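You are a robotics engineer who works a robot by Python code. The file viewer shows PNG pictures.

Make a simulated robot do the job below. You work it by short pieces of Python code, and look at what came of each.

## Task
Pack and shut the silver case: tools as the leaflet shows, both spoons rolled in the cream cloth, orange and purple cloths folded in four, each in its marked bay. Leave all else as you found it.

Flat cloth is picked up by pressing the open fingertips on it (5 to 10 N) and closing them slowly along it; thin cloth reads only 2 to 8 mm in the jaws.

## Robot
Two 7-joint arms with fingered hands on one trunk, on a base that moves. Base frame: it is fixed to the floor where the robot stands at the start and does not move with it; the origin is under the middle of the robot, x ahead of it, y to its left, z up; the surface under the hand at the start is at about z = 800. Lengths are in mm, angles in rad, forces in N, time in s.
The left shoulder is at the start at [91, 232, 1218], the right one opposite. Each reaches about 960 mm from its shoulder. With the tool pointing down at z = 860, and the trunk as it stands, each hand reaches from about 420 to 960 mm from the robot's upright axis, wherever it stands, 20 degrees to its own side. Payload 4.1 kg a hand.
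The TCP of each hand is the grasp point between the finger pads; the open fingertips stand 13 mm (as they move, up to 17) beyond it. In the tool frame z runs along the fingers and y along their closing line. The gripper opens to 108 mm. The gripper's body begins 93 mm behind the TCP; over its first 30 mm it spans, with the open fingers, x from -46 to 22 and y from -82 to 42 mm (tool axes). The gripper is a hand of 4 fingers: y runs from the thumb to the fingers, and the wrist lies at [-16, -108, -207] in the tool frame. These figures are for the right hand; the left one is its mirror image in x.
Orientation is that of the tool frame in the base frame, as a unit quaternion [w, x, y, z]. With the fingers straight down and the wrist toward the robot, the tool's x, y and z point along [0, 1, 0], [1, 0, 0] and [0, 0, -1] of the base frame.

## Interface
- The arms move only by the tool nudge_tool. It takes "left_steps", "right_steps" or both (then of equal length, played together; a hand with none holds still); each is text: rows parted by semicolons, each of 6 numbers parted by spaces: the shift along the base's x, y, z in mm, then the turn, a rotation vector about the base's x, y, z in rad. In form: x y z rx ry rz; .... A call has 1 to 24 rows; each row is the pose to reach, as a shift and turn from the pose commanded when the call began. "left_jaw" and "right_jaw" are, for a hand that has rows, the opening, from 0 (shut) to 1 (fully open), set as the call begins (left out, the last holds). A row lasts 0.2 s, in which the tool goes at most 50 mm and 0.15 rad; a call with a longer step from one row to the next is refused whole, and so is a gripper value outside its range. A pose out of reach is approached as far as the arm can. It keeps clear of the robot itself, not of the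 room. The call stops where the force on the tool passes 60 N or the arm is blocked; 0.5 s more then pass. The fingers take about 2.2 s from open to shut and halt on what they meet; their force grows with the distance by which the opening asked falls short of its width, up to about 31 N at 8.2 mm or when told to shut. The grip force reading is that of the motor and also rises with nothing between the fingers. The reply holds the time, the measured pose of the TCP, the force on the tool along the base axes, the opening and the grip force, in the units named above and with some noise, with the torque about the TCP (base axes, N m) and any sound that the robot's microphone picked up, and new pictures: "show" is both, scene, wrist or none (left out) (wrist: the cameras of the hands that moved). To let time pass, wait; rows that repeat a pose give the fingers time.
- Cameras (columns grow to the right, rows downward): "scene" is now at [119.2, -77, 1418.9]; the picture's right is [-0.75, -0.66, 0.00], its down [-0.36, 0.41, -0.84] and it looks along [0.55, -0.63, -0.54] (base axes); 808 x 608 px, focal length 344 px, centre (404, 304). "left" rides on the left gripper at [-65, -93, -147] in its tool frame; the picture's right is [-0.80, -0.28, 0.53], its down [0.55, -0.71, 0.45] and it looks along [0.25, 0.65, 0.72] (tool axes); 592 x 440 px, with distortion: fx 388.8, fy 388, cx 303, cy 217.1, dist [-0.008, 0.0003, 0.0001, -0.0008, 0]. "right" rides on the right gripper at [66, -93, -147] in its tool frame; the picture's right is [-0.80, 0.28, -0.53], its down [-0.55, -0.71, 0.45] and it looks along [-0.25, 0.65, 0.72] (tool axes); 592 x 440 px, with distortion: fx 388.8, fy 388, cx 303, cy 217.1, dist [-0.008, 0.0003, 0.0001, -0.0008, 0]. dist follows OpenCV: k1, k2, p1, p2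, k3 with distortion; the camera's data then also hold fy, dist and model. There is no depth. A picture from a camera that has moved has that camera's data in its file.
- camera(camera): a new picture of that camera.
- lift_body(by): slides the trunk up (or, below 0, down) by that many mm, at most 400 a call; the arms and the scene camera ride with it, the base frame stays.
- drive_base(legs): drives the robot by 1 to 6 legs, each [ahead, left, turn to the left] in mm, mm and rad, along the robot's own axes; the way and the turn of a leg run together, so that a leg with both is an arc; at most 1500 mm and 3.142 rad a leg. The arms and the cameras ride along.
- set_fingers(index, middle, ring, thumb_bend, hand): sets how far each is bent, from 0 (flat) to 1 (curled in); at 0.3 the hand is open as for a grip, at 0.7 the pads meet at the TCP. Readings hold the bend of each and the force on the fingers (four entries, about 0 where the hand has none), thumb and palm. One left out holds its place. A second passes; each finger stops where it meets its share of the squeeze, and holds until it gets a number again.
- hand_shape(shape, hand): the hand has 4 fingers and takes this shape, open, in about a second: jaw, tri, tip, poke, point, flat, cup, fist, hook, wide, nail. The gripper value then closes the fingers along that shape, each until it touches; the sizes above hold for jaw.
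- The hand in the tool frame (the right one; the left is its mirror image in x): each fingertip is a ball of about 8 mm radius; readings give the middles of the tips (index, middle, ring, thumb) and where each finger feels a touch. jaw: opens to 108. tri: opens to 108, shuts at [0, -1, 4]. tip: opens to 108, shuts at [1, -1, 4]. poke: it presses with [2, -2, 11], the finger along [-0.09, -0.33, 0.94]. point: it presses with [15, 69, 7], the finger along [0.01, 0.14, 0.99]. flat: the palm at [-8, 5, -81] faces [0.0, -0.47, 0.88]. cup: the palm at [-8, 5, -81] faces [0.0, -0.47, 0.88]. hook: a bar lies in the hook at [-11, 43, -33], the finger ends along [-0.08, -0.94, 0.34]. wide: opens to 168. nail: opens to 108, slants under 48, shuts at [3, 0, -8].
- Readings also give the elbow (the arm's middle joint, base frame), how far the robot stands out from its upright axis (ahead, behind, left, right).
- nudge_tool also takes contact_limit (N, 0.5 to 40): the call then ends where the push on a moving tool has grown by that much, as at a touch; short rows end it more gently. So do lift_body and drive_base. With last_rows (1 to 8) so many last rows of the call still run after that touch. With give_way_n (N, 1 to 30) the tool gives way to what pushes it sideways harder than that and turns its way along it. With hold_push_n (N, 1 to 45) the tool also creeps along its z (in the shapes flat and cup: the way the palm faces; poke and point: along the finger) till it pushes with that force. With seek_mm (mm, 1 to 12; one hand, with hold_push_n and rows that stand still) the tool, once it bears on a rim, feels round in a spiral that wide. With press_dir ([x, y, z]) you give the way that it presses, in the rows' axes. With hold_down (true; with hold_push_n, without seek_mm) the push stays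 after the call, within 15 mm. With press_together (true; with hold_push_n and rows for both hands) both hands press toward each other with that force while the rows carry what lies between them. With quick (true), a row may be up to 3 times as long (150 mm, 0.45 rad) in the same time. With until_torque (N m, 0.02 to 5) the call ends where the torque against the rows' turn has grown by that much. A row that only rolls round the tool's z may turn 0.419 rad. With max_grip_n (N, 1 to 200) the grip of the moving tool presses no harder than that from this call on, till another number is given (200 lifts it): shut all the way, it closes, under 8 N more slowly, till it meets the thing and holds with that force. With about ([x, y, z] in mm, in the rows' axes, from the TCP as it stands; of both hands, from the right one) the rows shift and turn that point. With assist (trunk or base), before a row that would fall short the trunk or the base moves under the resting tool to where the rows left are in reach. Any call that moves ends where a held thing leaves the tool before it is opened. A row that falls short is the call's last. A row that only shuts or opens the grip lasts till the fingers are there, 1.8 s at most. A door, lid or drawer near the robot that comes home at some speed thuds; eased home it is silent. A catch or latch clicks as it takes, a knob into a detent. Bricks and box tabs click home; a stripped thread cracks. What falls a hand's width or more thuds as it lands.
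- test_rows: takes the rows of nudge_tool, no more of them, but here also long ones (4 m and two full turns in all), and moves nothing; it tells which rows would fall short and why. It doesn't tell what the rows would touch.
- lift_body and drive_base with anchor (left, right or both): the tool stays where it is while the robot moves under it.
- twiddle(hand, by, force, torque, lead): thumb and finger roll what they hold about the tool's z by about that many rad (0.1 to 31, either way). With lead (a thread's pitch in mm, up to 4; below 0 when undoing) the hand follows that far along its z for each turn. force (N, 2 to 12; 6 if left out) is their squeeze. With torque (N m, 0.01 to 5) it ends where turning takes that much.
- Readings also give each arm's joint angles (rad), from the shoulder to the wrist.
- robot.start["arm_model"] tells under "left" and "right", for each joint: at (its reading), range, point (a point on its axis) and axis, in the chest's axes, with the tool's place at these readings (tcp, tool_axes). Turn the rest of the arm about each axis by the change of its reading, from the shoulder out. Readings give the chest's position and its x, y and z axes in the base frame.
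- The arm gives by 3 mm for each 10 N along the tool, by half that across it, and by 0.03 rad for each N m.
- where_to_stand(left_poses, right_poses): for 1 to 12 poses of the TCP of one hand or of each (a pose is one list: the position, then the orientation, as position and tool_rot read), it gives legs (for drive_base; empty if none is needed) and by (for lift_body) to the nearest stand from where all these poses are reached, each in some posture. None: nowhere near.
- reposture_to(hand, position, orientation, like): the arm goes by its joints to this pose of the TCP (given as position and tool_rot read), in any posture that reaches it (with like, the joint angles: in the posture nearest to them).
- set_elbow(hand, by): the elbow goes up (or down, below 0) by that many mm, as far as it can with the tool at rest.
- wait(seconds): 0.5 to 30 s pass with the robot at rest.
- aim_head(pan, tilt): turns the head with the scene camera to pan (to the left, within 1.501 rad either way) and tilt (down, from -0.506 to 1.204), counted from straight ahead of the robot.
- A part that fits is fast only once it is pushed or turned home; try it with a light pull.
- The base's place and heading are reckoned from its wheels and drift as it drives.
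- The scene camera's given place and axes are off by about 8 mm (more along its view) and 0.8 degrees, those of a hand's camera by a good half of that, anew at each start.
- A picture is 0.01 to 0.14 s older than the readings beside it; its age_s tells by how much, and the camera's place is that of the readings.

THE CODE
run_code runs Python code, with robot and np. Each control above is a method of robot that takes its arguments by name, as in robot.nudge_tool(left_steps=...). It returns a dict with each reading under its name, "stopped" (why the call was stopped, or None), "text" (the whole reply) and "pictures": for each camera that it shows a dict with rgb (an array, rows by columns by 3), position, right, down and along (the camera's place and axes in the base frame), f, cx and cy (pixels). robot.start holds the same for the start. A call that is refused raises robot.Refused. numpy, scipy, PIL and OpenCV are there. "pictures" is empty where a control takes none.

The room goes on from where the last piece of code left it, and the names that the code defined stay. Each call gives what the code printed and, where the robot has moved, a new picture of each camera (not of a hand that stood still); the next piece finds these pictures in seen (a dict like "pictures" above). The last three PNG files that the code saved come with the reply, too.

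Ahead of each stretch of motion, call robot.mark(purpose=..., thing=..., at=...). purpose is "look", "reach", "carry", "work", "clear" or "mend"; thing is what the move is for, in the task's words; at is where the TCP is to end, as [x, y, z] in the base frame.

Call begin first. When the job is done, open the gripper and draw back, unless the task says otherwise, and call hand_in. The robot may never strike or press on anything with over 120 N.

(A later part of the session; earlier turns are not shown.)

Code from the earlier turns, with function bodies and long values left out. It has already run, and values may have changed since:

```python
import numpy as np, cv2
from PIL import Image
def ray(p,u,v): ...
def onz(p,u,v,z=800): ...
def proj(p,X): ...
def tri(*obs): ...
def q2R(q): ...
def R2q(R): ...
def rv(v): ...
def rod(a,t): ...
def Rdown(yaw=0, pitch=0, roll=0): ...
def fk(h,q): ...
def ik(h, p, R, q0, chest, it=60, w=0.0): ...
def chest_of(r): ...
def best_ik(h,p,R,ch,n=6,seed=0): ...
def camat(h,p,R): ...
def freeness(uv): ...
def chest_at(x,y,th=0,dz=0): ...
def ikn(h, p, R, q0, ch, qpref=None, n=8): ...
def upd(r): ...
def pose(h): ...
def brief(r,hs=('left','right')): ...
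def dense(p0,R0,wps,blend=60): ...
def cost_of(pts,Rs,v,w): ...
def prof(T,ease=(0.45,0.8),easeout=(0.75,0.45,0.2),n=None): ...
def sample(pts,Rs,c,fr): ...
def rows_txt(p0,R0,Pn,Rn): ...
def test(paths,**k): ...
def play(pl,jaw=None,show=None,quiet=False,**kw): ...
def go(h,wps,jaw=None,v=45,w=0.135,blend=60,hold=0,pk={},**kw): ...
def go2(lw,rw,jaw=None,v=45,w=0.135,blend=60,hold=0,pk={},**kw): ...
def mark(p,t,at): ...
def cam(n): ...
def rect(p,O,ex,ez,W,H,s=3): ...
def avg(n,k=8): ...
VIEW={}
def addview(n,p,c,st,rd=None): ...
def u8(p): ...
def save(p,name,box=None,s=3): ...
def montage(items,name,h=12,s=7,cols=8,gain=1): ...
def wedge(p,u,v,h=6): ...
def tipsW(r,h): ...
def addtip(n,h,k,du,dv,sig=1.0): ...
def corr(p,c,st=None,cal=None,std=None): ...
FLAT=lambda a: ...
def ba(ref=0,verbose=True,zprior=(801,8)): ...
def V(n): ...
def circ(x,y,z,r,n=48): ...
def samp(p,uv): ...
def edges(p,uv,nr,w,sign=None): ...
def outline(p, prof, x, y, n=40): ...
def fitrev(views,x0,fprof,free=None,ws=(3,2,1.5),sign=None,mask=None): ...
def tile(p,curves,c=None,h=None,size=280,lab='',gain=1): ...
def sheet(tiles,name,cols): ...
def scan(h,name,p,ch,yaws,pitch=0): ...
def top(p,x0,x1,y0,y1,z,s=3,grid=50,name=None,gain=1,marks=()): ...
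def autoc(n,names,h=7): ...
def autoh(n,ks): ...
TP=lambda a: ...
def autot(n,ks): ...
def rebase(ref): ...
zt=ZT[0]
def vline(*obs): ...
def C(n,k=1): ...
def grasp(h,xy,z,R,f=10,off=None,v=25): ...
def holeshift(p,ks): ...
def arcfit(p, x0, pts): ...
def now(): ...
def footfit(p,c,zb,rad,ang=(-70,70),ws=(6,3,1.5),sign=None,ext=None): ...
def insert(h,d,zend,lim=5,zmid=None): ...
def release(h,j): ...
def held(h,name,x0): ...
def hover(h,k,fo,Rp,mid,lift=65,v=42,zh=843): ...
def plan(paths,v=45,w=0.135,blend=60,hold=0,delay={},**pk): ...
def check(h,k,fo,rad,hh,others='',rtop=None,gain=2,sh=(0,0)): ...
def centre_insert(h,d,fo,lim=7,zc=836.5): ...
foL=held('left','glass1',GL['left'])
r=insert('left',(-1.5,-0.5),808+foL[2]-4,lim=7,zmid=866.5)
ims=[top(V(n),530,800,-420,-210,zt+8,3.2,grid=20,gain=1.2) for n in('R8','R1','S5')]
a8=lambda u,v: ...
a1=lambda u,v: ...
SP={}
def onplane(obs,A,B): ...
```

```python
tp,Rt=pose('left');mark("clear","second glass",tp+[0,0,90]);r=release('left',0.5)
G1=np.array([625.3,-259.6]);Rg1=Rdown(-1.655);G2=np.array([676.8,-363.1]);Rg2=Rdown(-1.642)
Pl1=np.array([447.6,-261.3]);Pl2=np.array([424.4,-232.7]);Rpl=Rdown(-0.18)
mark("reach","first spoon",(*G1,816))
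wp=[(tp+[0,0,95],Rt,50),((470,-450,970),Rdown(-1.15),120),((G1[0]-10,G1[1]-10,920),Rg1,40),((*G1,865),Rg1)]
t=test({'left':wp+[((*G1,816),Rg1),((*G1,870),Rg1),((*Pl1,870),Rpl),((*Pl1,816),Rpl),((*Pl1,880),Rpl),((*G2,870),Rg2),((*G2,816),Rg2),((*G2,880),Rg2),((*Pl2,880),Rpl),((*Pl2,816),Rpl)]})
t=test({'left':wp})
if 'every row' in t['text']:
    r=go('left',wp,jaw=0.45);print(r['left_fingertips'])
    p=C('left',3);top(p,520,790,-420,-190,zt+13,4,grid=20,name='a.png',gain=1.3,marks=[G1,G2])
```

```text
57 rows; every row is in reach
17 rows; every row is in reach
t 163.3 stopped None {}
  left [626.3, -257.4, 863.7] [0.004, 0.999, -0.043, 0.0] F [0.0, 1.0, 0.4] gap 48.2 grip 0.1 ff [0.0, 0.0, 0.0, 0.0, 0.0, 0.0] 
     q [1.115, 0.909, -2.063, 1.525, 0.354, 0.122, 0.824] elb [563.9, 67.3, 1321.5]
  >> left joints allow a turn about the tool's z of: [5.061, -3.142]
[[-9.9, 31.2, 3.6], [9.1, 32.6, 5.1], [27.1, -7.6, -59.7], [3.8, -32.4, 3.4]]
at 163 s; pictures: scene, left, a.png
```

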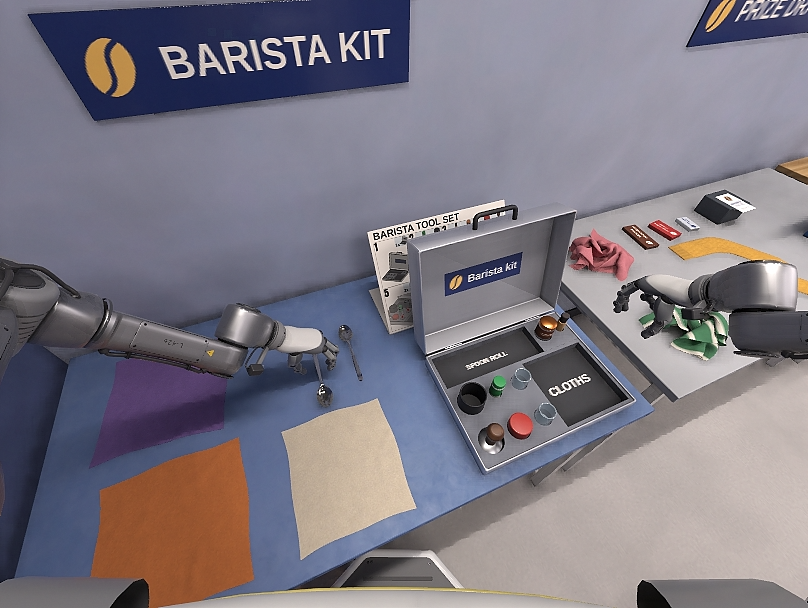

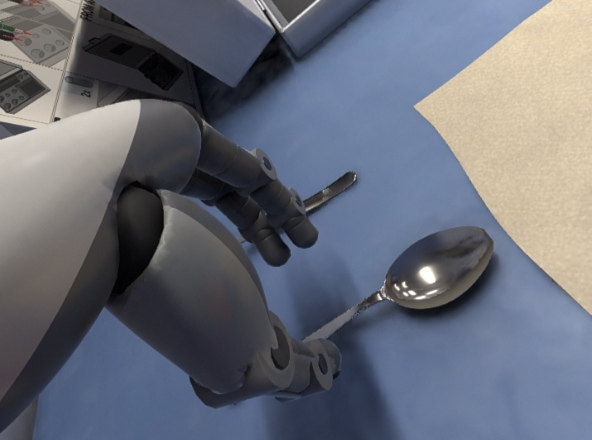

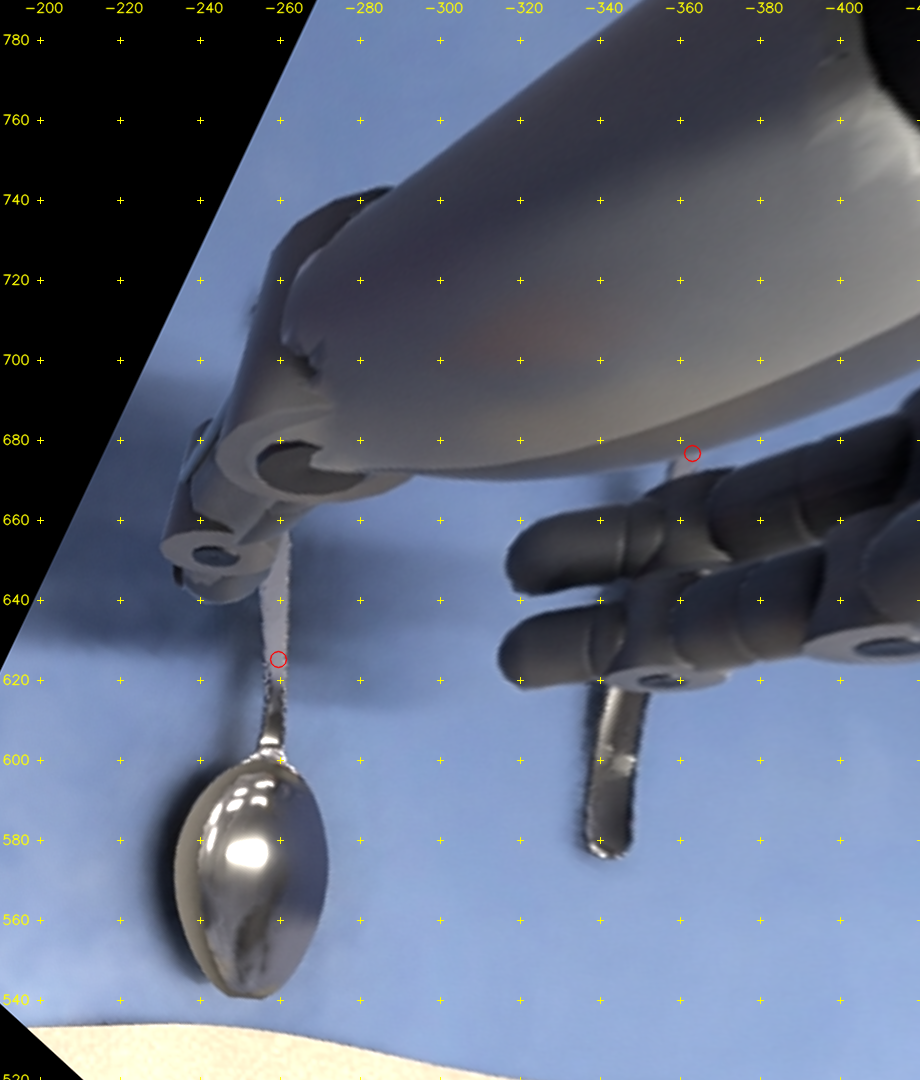

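```python
p=np.array([625,-259.2,816])-Rg1@[0.5,-0.5,0]
r=go('left',[(p,Rg1)],jaw=0.26,v=18)
if not r['stopped']:
    r=upd(robot.nudge_tool(left_steps='0 0 0 0 0 0',left_jaw=0.0,max_grip_n=8));brief(r,('left',));print(r['left_fingertips'])
    save(cam('left'),'a.png',(200,170,560,420),3.5)
```

```text
t 164.9 stopped None {}
  left [623.9, -260.4, 814.9] [-0.001, 0.999, -0.044, 0.001] F [-0.5, 0.1, 0.5] gap 27.3 grip 0.1 ff [0.0, 0.1, 0.0, 0.0, 0.1, 0.0] 
     q [1.026, 0.826, -2.03, 1.391, 0.363, 0.143, 0.785] elb [553.7, 50.7, 1284.4]
  >> left joints allow a turn about the tool's z of: [5.061, -3.84]
t 166.4 stopped None {}
  left [624.3, -260.1, 814.8] [-0.001, 0.999, -0.044, 0.002] F [-0.7, -0.3, 0.0] gap 0.0 grip 8.1 ff [0.5, 0.7, 0.1, 0.0, 1.1, 0.0] 
     q [1.026, 0.827, -2.03, 1.391, 0.363, 0.145, 0.785] elb [553.7, 50.7, 1284.4]
  >> left joints allow a turn about the tool's z of: [5.061, -3.84]
[[-9.9, 6.1, 4.4], [8.8, 6.7, 4.0], [26.7, -6.6, -60.0], [-1.2, -9.2, 2.4]]
at 166 s; pictures: scene, left, a.png
```

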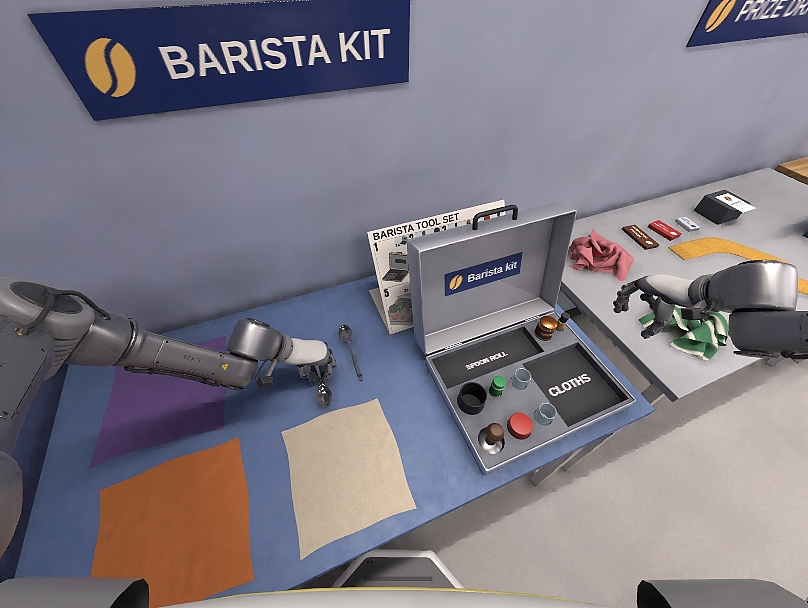

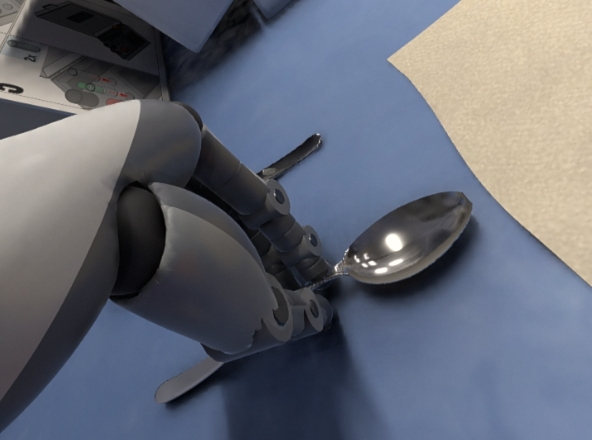

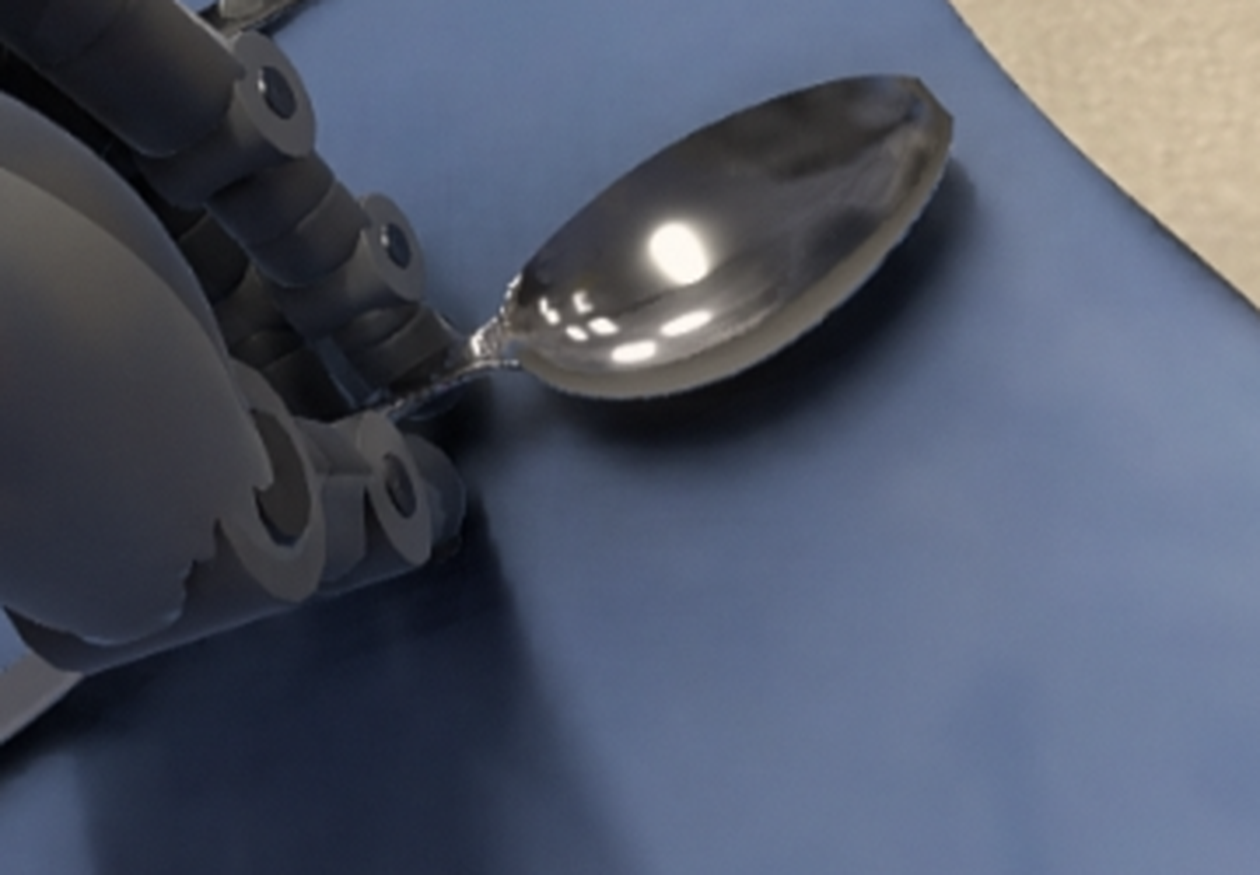

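```python
def spoonpts(tip,ang,zrim=15,roll=0):
    a=np.array([np.cos(ang),np.sin(ang),0]);n=np.array([-a[1],a[0],0]);n=n*np.cos(roll)+np.array([0,0,1])*np.sin(roll);t=np.linspace(0,2*np.pi,30)
    B=np.array([tip[0],tip[1],zt+zrim])+np.outer(30-30*np.cos(t),a)+np.outer(19*np.sin(t),n)
    Hs=np.array([[*(np.array(tip[:2])+s*a[:2]),zt+z] for s,z in[(66,16),(78,13.7),(93,12.4),(110,10),(135,5.5),(161,2.9),(186,2.1)]])
    return np.vstack([B,Hs])
p=C('left',2);T=[tile(p,[spoonpts((540,-252.4),-0.084)],size=700,gain=1.6)]
tp,Rt=pose('left');mark("carry","first spoon",(*Pl1,818))
r=go('left',[(tp+[0,0,22],Rt)],v=8);print(r['left_fingertips'])
p=C('left',2);T.append(tile(p,[spoonpts((540,-252.4),-0.084)+(pose('left')[0]-tp)],size=700,gain=1.6));sheet(T,'a.png',2)
```

```text
t 168.2 stopped None {}
  left [623.7, -259.7, 836.8] [-0.001, 0.999, -0.044, 0.002] F [0.8, -0.5, 0.1] gap 0.0 grip 3.8 ff [0.0, 0.0, 0.0, 0.1, 0.0, 0.1] 
     q [1.068, 0.864, -2.044, 1.461, 0.356, 0.122, 0.806] elb [558.8, 54.8, 1304.0]
  >> left joints allow a turn about the tool's z of: [5.061, -4.014]
[[-9.9, 6.1, 4.4], [9.7, 2.7, 4.1], [27.6, -5.6, -67.4], [-1.8, -5.9, 1.9]]
at 168 s; pictures: scene, left, a.png
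```

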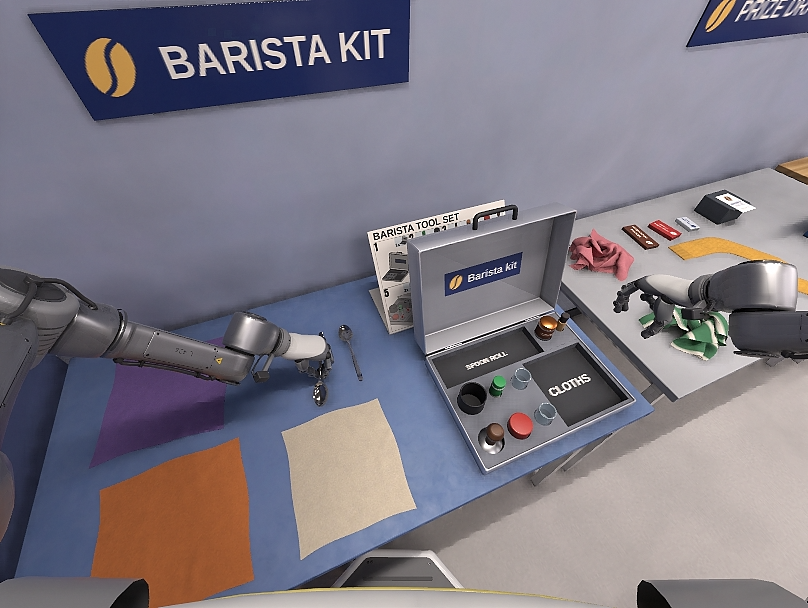

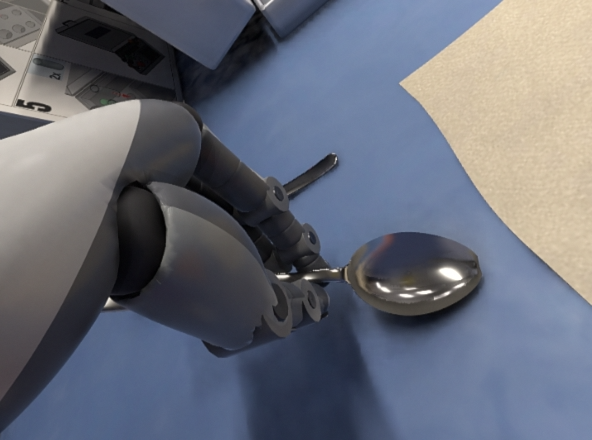

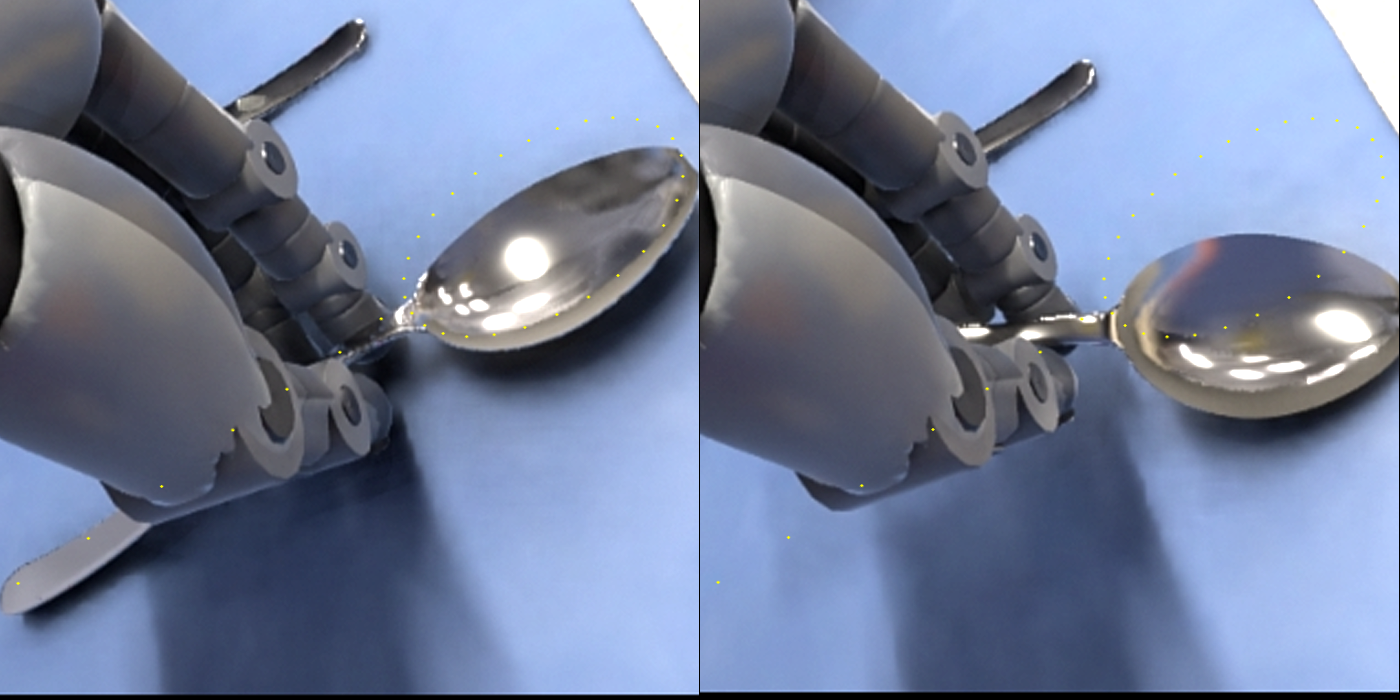

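```python
tp,Rt=pose('left');mark("mend","first spoon",(tp[0],tp[1],814))
r=go('left',[((tp[0],tp[1],813.8),Rt)],v=9,quiet=True);r=release('left',0.58);brief(r,('left',))
p=C('left',3);top(p,500,750,-330,-190,zt+15,4,grid=20,name='a.png',gain=1.3)
```

```text
t 170.7 stopped None {}
  left [624.0, -259.6, 814.5] [-0.001, 0.999, -0.044, 0.002] F [-0.3, 0.3, 0.3] gap 60.6 grip 0.1 ff [0.0, 0.1, 0.1, 0.1, 0.1, 0.0] 
     q [1.026, 0.826, -2.032, 1.389, 0.363, 0.147, 0.785] elb [552.8, 52.3, 1279.5]
  >> left joints allow a turn about the tool's z of: [5.061, -3.84]
at 171 s; pictures: scene, left, a.png
```

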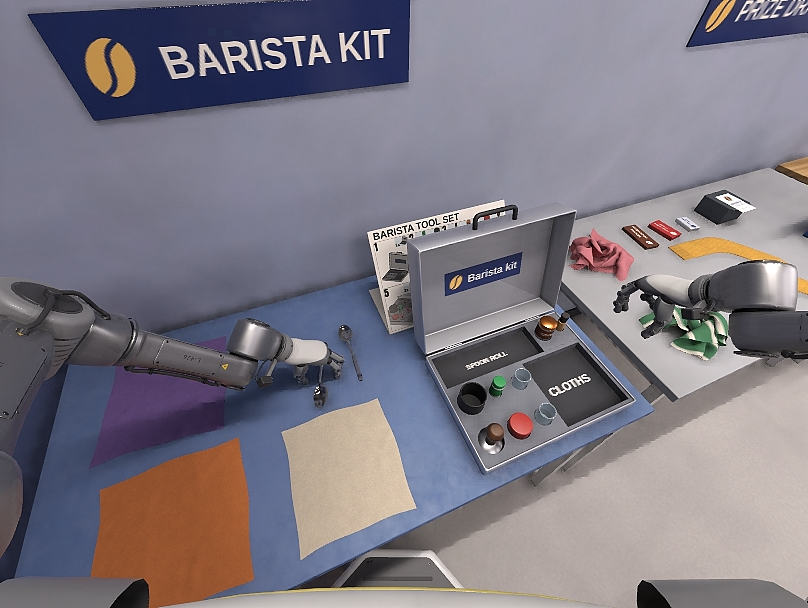

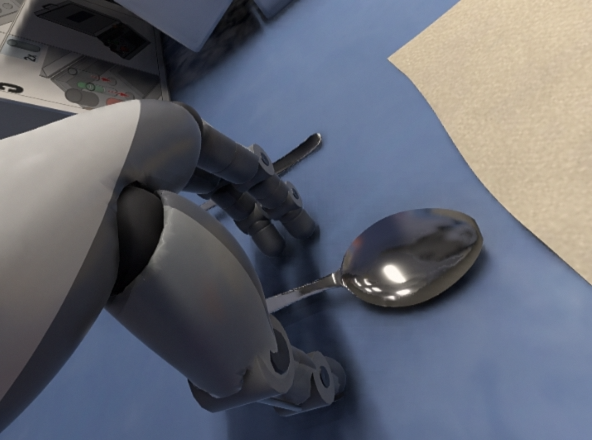

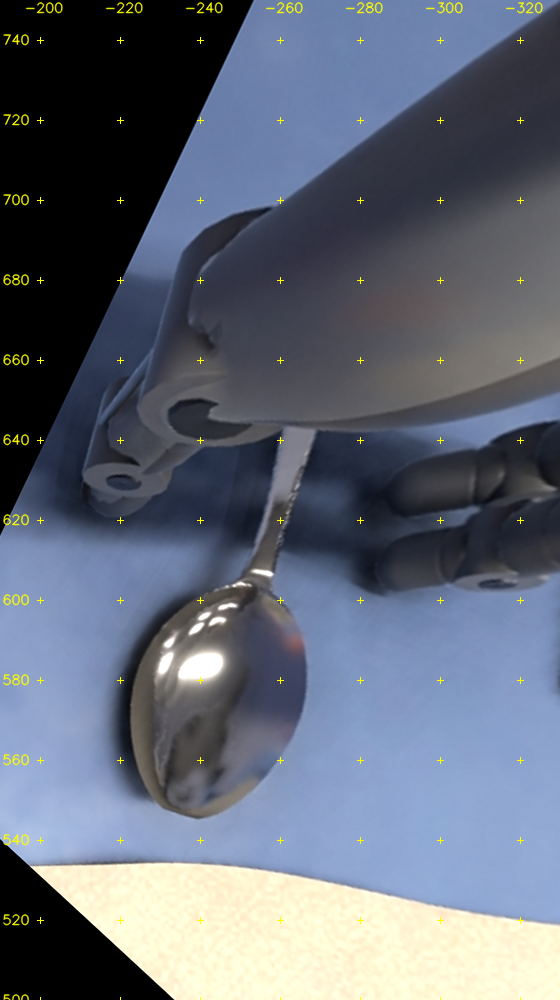

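```python
Rg1=Rdown(-1.86);mark("mend","first spoon",(577.5,-246,817))
p=np.array([577.8,-246,817])-Rg1@[0.8,-1.5,0]
r=go('left',[(p,Rg1)],v=22,quiet=True)
if not r['stopped']:
    r=upd(robot.nudge_tool(left_steps='0 0 0 0 0 0',left_jaw=0.0,max_grip_n=10));brief(r,('left',));print(r['left_fingertips'])
    p=C('left',2);top(p,500,750,-330,-190,zt+15,4,grid=20,name='a.png',gain=1.3)
```

```text
t 174.6 stopped None {}
  left [578.4, -248.3, 815.5] [-0.003, 0.99, -0.141, -0.004] F [0.4, 0.5, -0.5] gap 9.2 grip 10.0 ff [1.6, 1.5, 0.0, 0.0, 3.0, 0.1] 
     q [1.059, 0.838, -2.114, 1.47, 0.281, 0.197, 0.731] elb [555.8, 52.7, 1291.8]
  >> left joints allow a turn about the tool's z of: [4.712, -3.665]
[[-7.7, 2.3, 3.1], [10.3, 3.4, 1.7], [26.3, -6.9, -63.1], [0.2, -13.3, 0.5]]
at 175 s; pictures: scene, left, a.png
```

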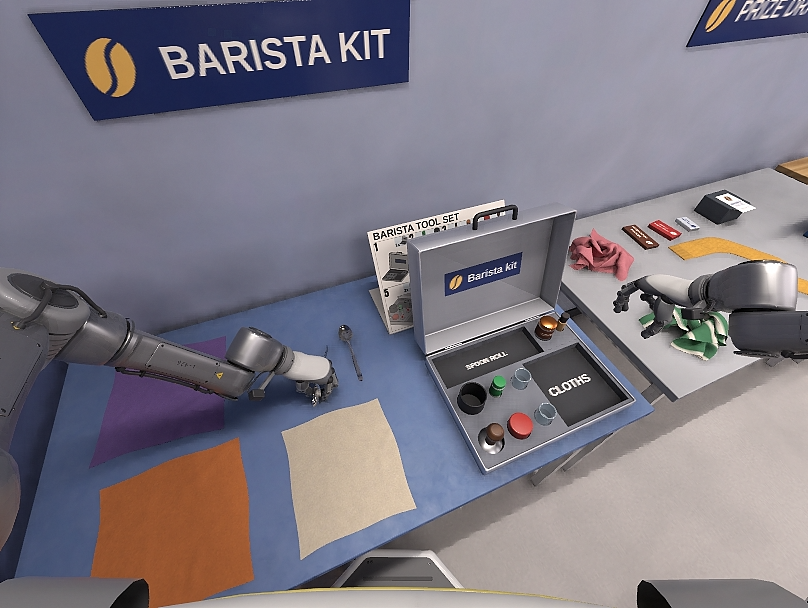

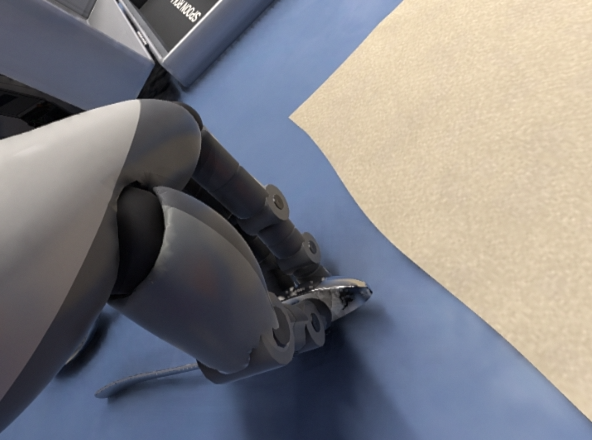

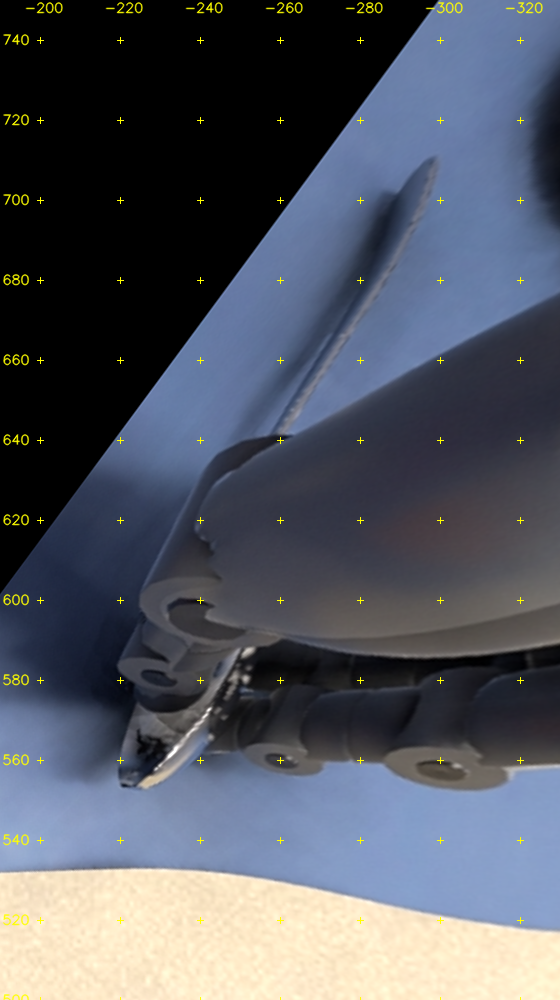

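```python
r=upd(robot.nudge_tool(left_steps='0 0 0 0 0 0; 0 0 0 0 0 0',max_grip_n=25));brief(r,('left',));print(r['left_fingertips'])
pa=cam('left')
tp,Rt=pose('left');mark("carry","first spoon",(*Pl1,818))
r=go('left',[(tp+[0,0,25],Rt)],v=9);print(r['left_fingertips'])
pb=cam('left');save(np.vstack([pa['rgb'][200:430,60:420],pb['rgb'][200:430,60:420]]),'a.png',None,3)
```

```text
t 175.5 stopped None {}
  left [578.7, -248.1, 815.6] [-0.003, 0.99, -0.141, -0.003] F [0.3, 0.6, 0.7] gap 0.5 grip 17.8 ff [7.8, 7.8, 0.0, 0.0, 14.9, 0.0] 
     q [1.059, 0.84, -2.112, 1.47, 0.281, 0.197, 0.73] elb [555.8, 52.7, 1291.8]
  >> left joints allow a turn about the tool's z of: [4.712, -3.665]
[[-8.2, -0.2, 4.0], [7.4, 2.3, 2.6], [27.1, -5.4, -71.1], [-1.2, -12.0, 2.0]]
t 177.2 stopped None {}
  left [576.8, -246.8, 840.1] [-0.003, 0.99, -0.14, -0.004] F [0.1, -0.9, -0.4] gap 1.3 grip 17.3 ff [6.8, 6.6, 0.0, 0.0, 14.3, 0.0] 
     q [1.11, 0.88, -2.129, 1.546, 0.272, 0.175, 0.756] elb [559.9, 57.3, 1314.6]
  >> left joints allow a turn about the tool's z of: [4.712, -3.316]
[[-9.6, -0.5, 4.2], [9.2, 1.7, 3.2], [27.1, -5.4, -71.1], [-1.2, -12.0, 2.0]]
at 177 s; pictures: scene, left, a.png
```

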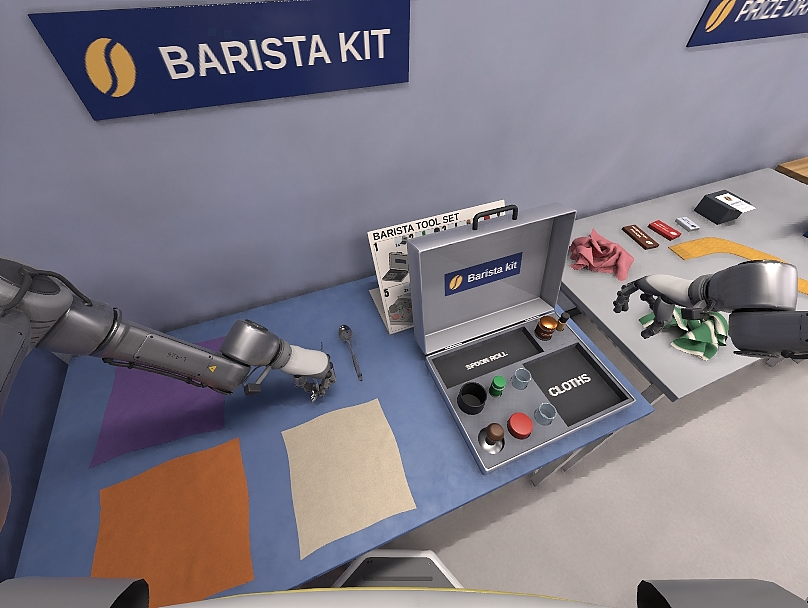

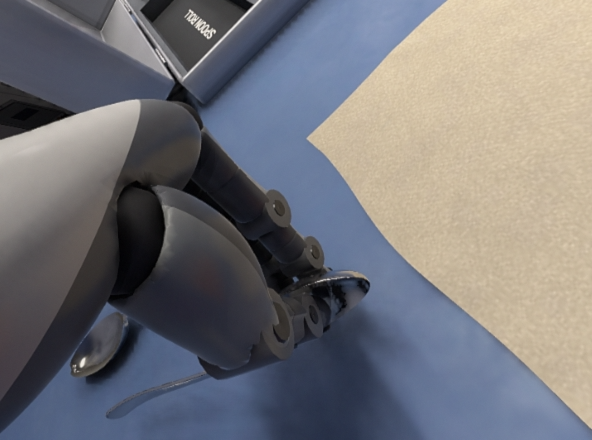

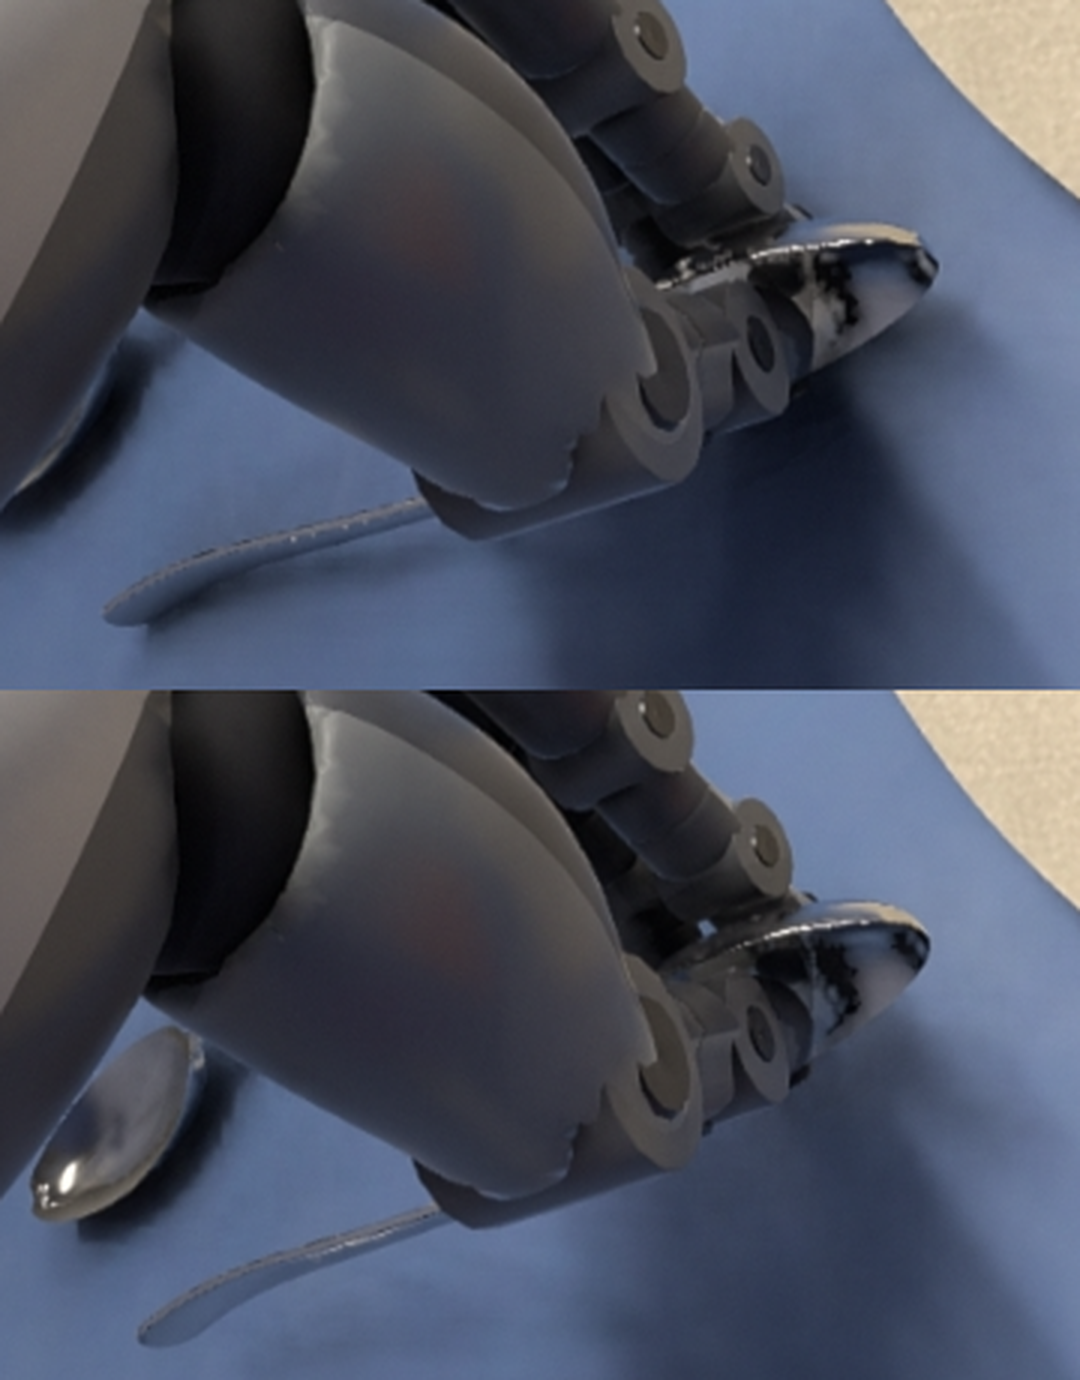

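```python
def ontool_sphere(p,h,u,v,c,L,far=True):
    tp,Rt=pose(h);o,d=ray(p,u,v);o=Rt.T@(o-tp)-c;d=Rt.T@d;b=o@d;D=b*b-(o@o-L*L);t=-b+(1 if far else -1)*np.sqrt(max(D,0));return o+t*d+c
pb=corr(pb,'left');c=np.array([0,-5,0.])
for L in(150,155,160): print(L,ontool_sphere(pb,'left',106,414.5,c,L))
for L in(28,32,36): print('tip',L,ontool_sphere(pb,'left',369.5,284,c,L),ontool_sphere(pb,'left',369.5,284,c,L,False))
s=C('scene',3);save(s,'a.png',(280,330,380,430),9)
tp,Rt=pose('left');print(tp)
```

```text
150 [149.26   5.72  10.32]
155 [153.86   7.82  13.67]
160 [158.4    9.89  16.97]
tip 28 [-29.02  -9.22   9.05] [-29.02  -9.22   9.05]
tip 32 [-27.19  -5.02  16.87] [-30.85 -13.41   1.23]
tip 36 [-25.22  -0.51  25.29] [-32.82 -17.93  -7.19]
[ 576.8 -246.8  840.1]
at 177 s; pictures: a.png
```

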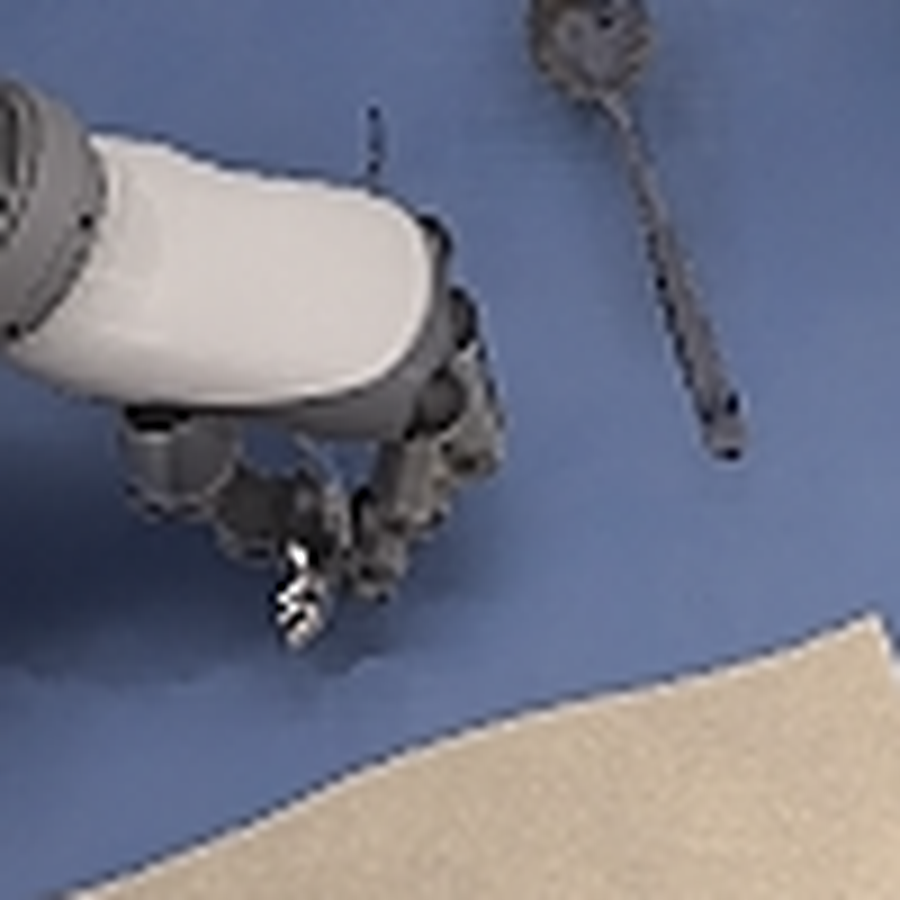

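```python
for n,a,b in(('end',(280+374/9-0.45,330+106/9-0.45),(106,414.5)),('tip',(280+298/9-0.45,330+646/9-0.45),(369.5,284))):
    X,e=tri((s,*a),(pb,*b));print(n,X,e,Rt.T@(X-tp))
```

```text
end [ 722.35 -295.66  826.57] [1.2, 1.2] [153.5    6.65  12.15]
tip [ 551.49 -224.19  842.81] [1.1, 1.1] [-30.61 -14.72  -2.37]
at 177 s; pictures: none, as the robot has not moved
```

```python
Rpl=Rdown(-0.21,-0.1);P1=np.array([434.7,-315.5]);mark("carry","first spoon",(*P1,821))
wp=[(tp+[-25,-5,18],Rdown(-1.7),30),((P1[0]+10,P1[1]+5,858),Rdown(-0.35,-0.08),20),((*P1,832),Rpl)]
t=test({'left':wp+[((*P1,818),Rpl)]})
if 'every row' in t['text']:
    r=go('left',wp,w=0.12,quiet=True)
    if not r['stopped']:
        tp,Rt=pose('left');r=play({'left':(np.array([[*P1,z] for z in(828,825,823,821.5)]),np.array([Rpl]*4))},contact_limit=2.5)
```

```text
15 rows; every row is in reach
t 182.2 stopped None {}
  left [434.2, -315.3, 820.9] [-0.038, 0.776, 0.629, -0.032] F [-0.6, -0.7, 0.0] gap 1.5 grip 18.2 ff [7.7, 6.8, 0.0, 0.0, 15.0, 0.0] 
     q [0.405, 0.499, -1.412, 1.854, -0.077, -1.504, 1.775] elb [397.5, 55.0, 1086.2]
  >> left joints allow a turn about the tool's z of: [6.283, -0.873]
at 182 s; pictures: scene, left
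```

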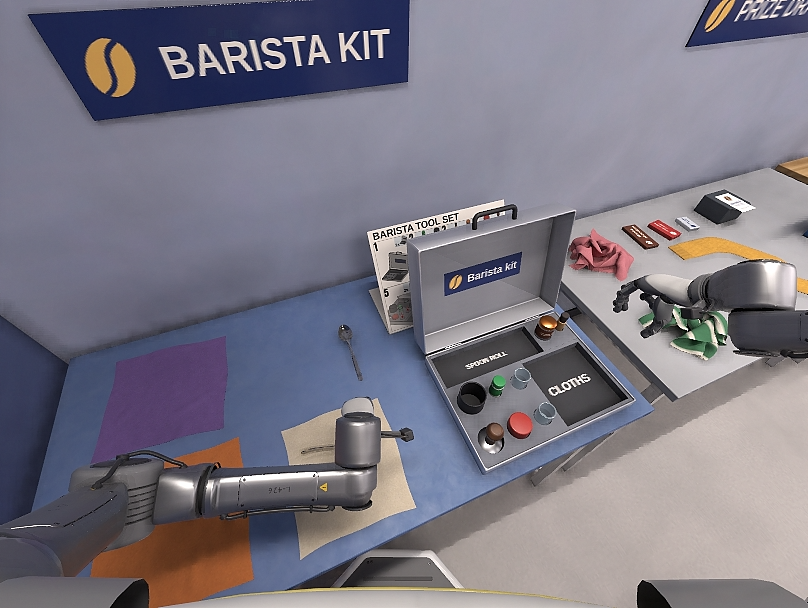

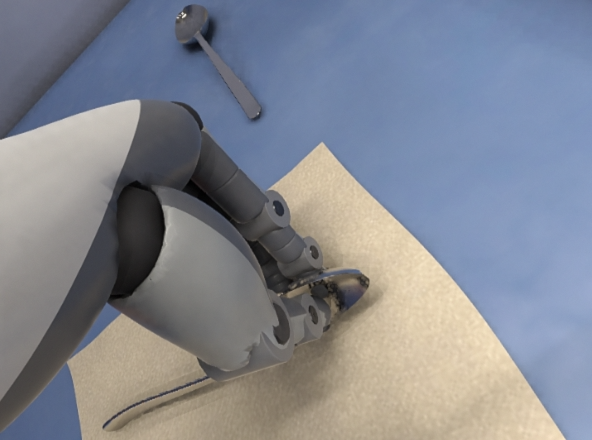

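```python
mark("clear","first spoon",(*P1,821));r=release('left',0.58);brief(r,('left',))
p=C('left',2);top(p,330,560,-400,-100,zt+12,3.5,grid=20,name='a.png',gain=1.2)
```

```text
t 184.5 stopped None {}
  left [433.5, -316.1, 821.0] [-0.038, 0.776, 0.629, -0.032] F [0.1, -0.2, 0.3] gap 64.2 grip 0.1 ff [0.1, 0.0, 0.0, 0.1, 0.0, 0.0] 
     q [0.405, 0.499, -1.412, 1.852, -0.079, -1.503, 1.775] elb [397.5, 55.0, 1086.2]
  >> left joints allow a turn about the tool's z of: [6.283, -0.873]
at 185 s; pictures: scene, left, a.png
```

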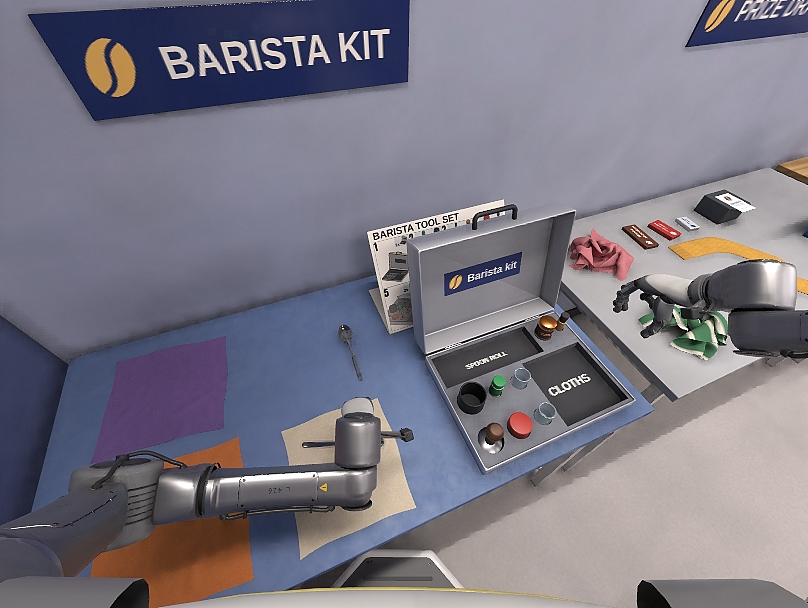

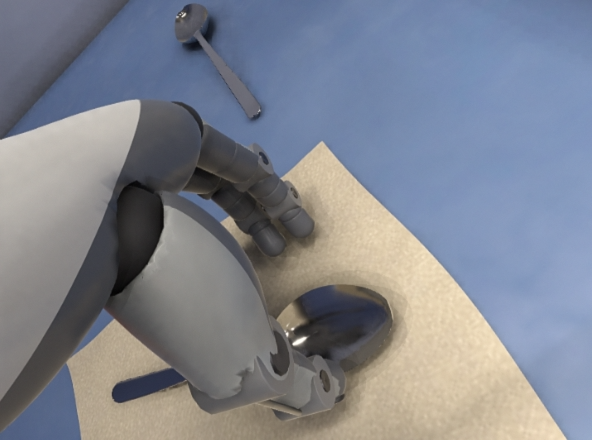

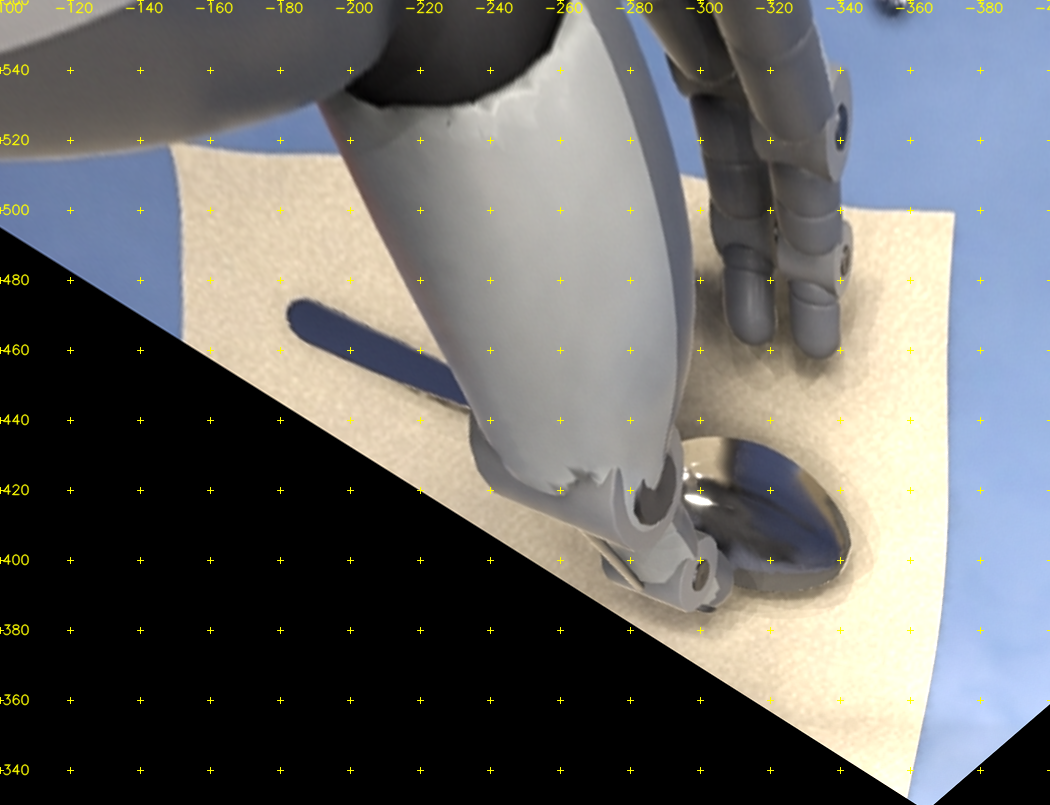

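```python
p=C('left',5);save(p,'a.png',(90,250,430,440),4.5)
s=C('scene',4)
X,e=tri((s,302,444),(p,112,394));print(X,e)
save(s,'b.png',(270,390,430,500),8)
```

```text
[ 480.16 -171.48  803.57] [1.1, 1.1]
at 185 s; pictures: a.png, b.png
```

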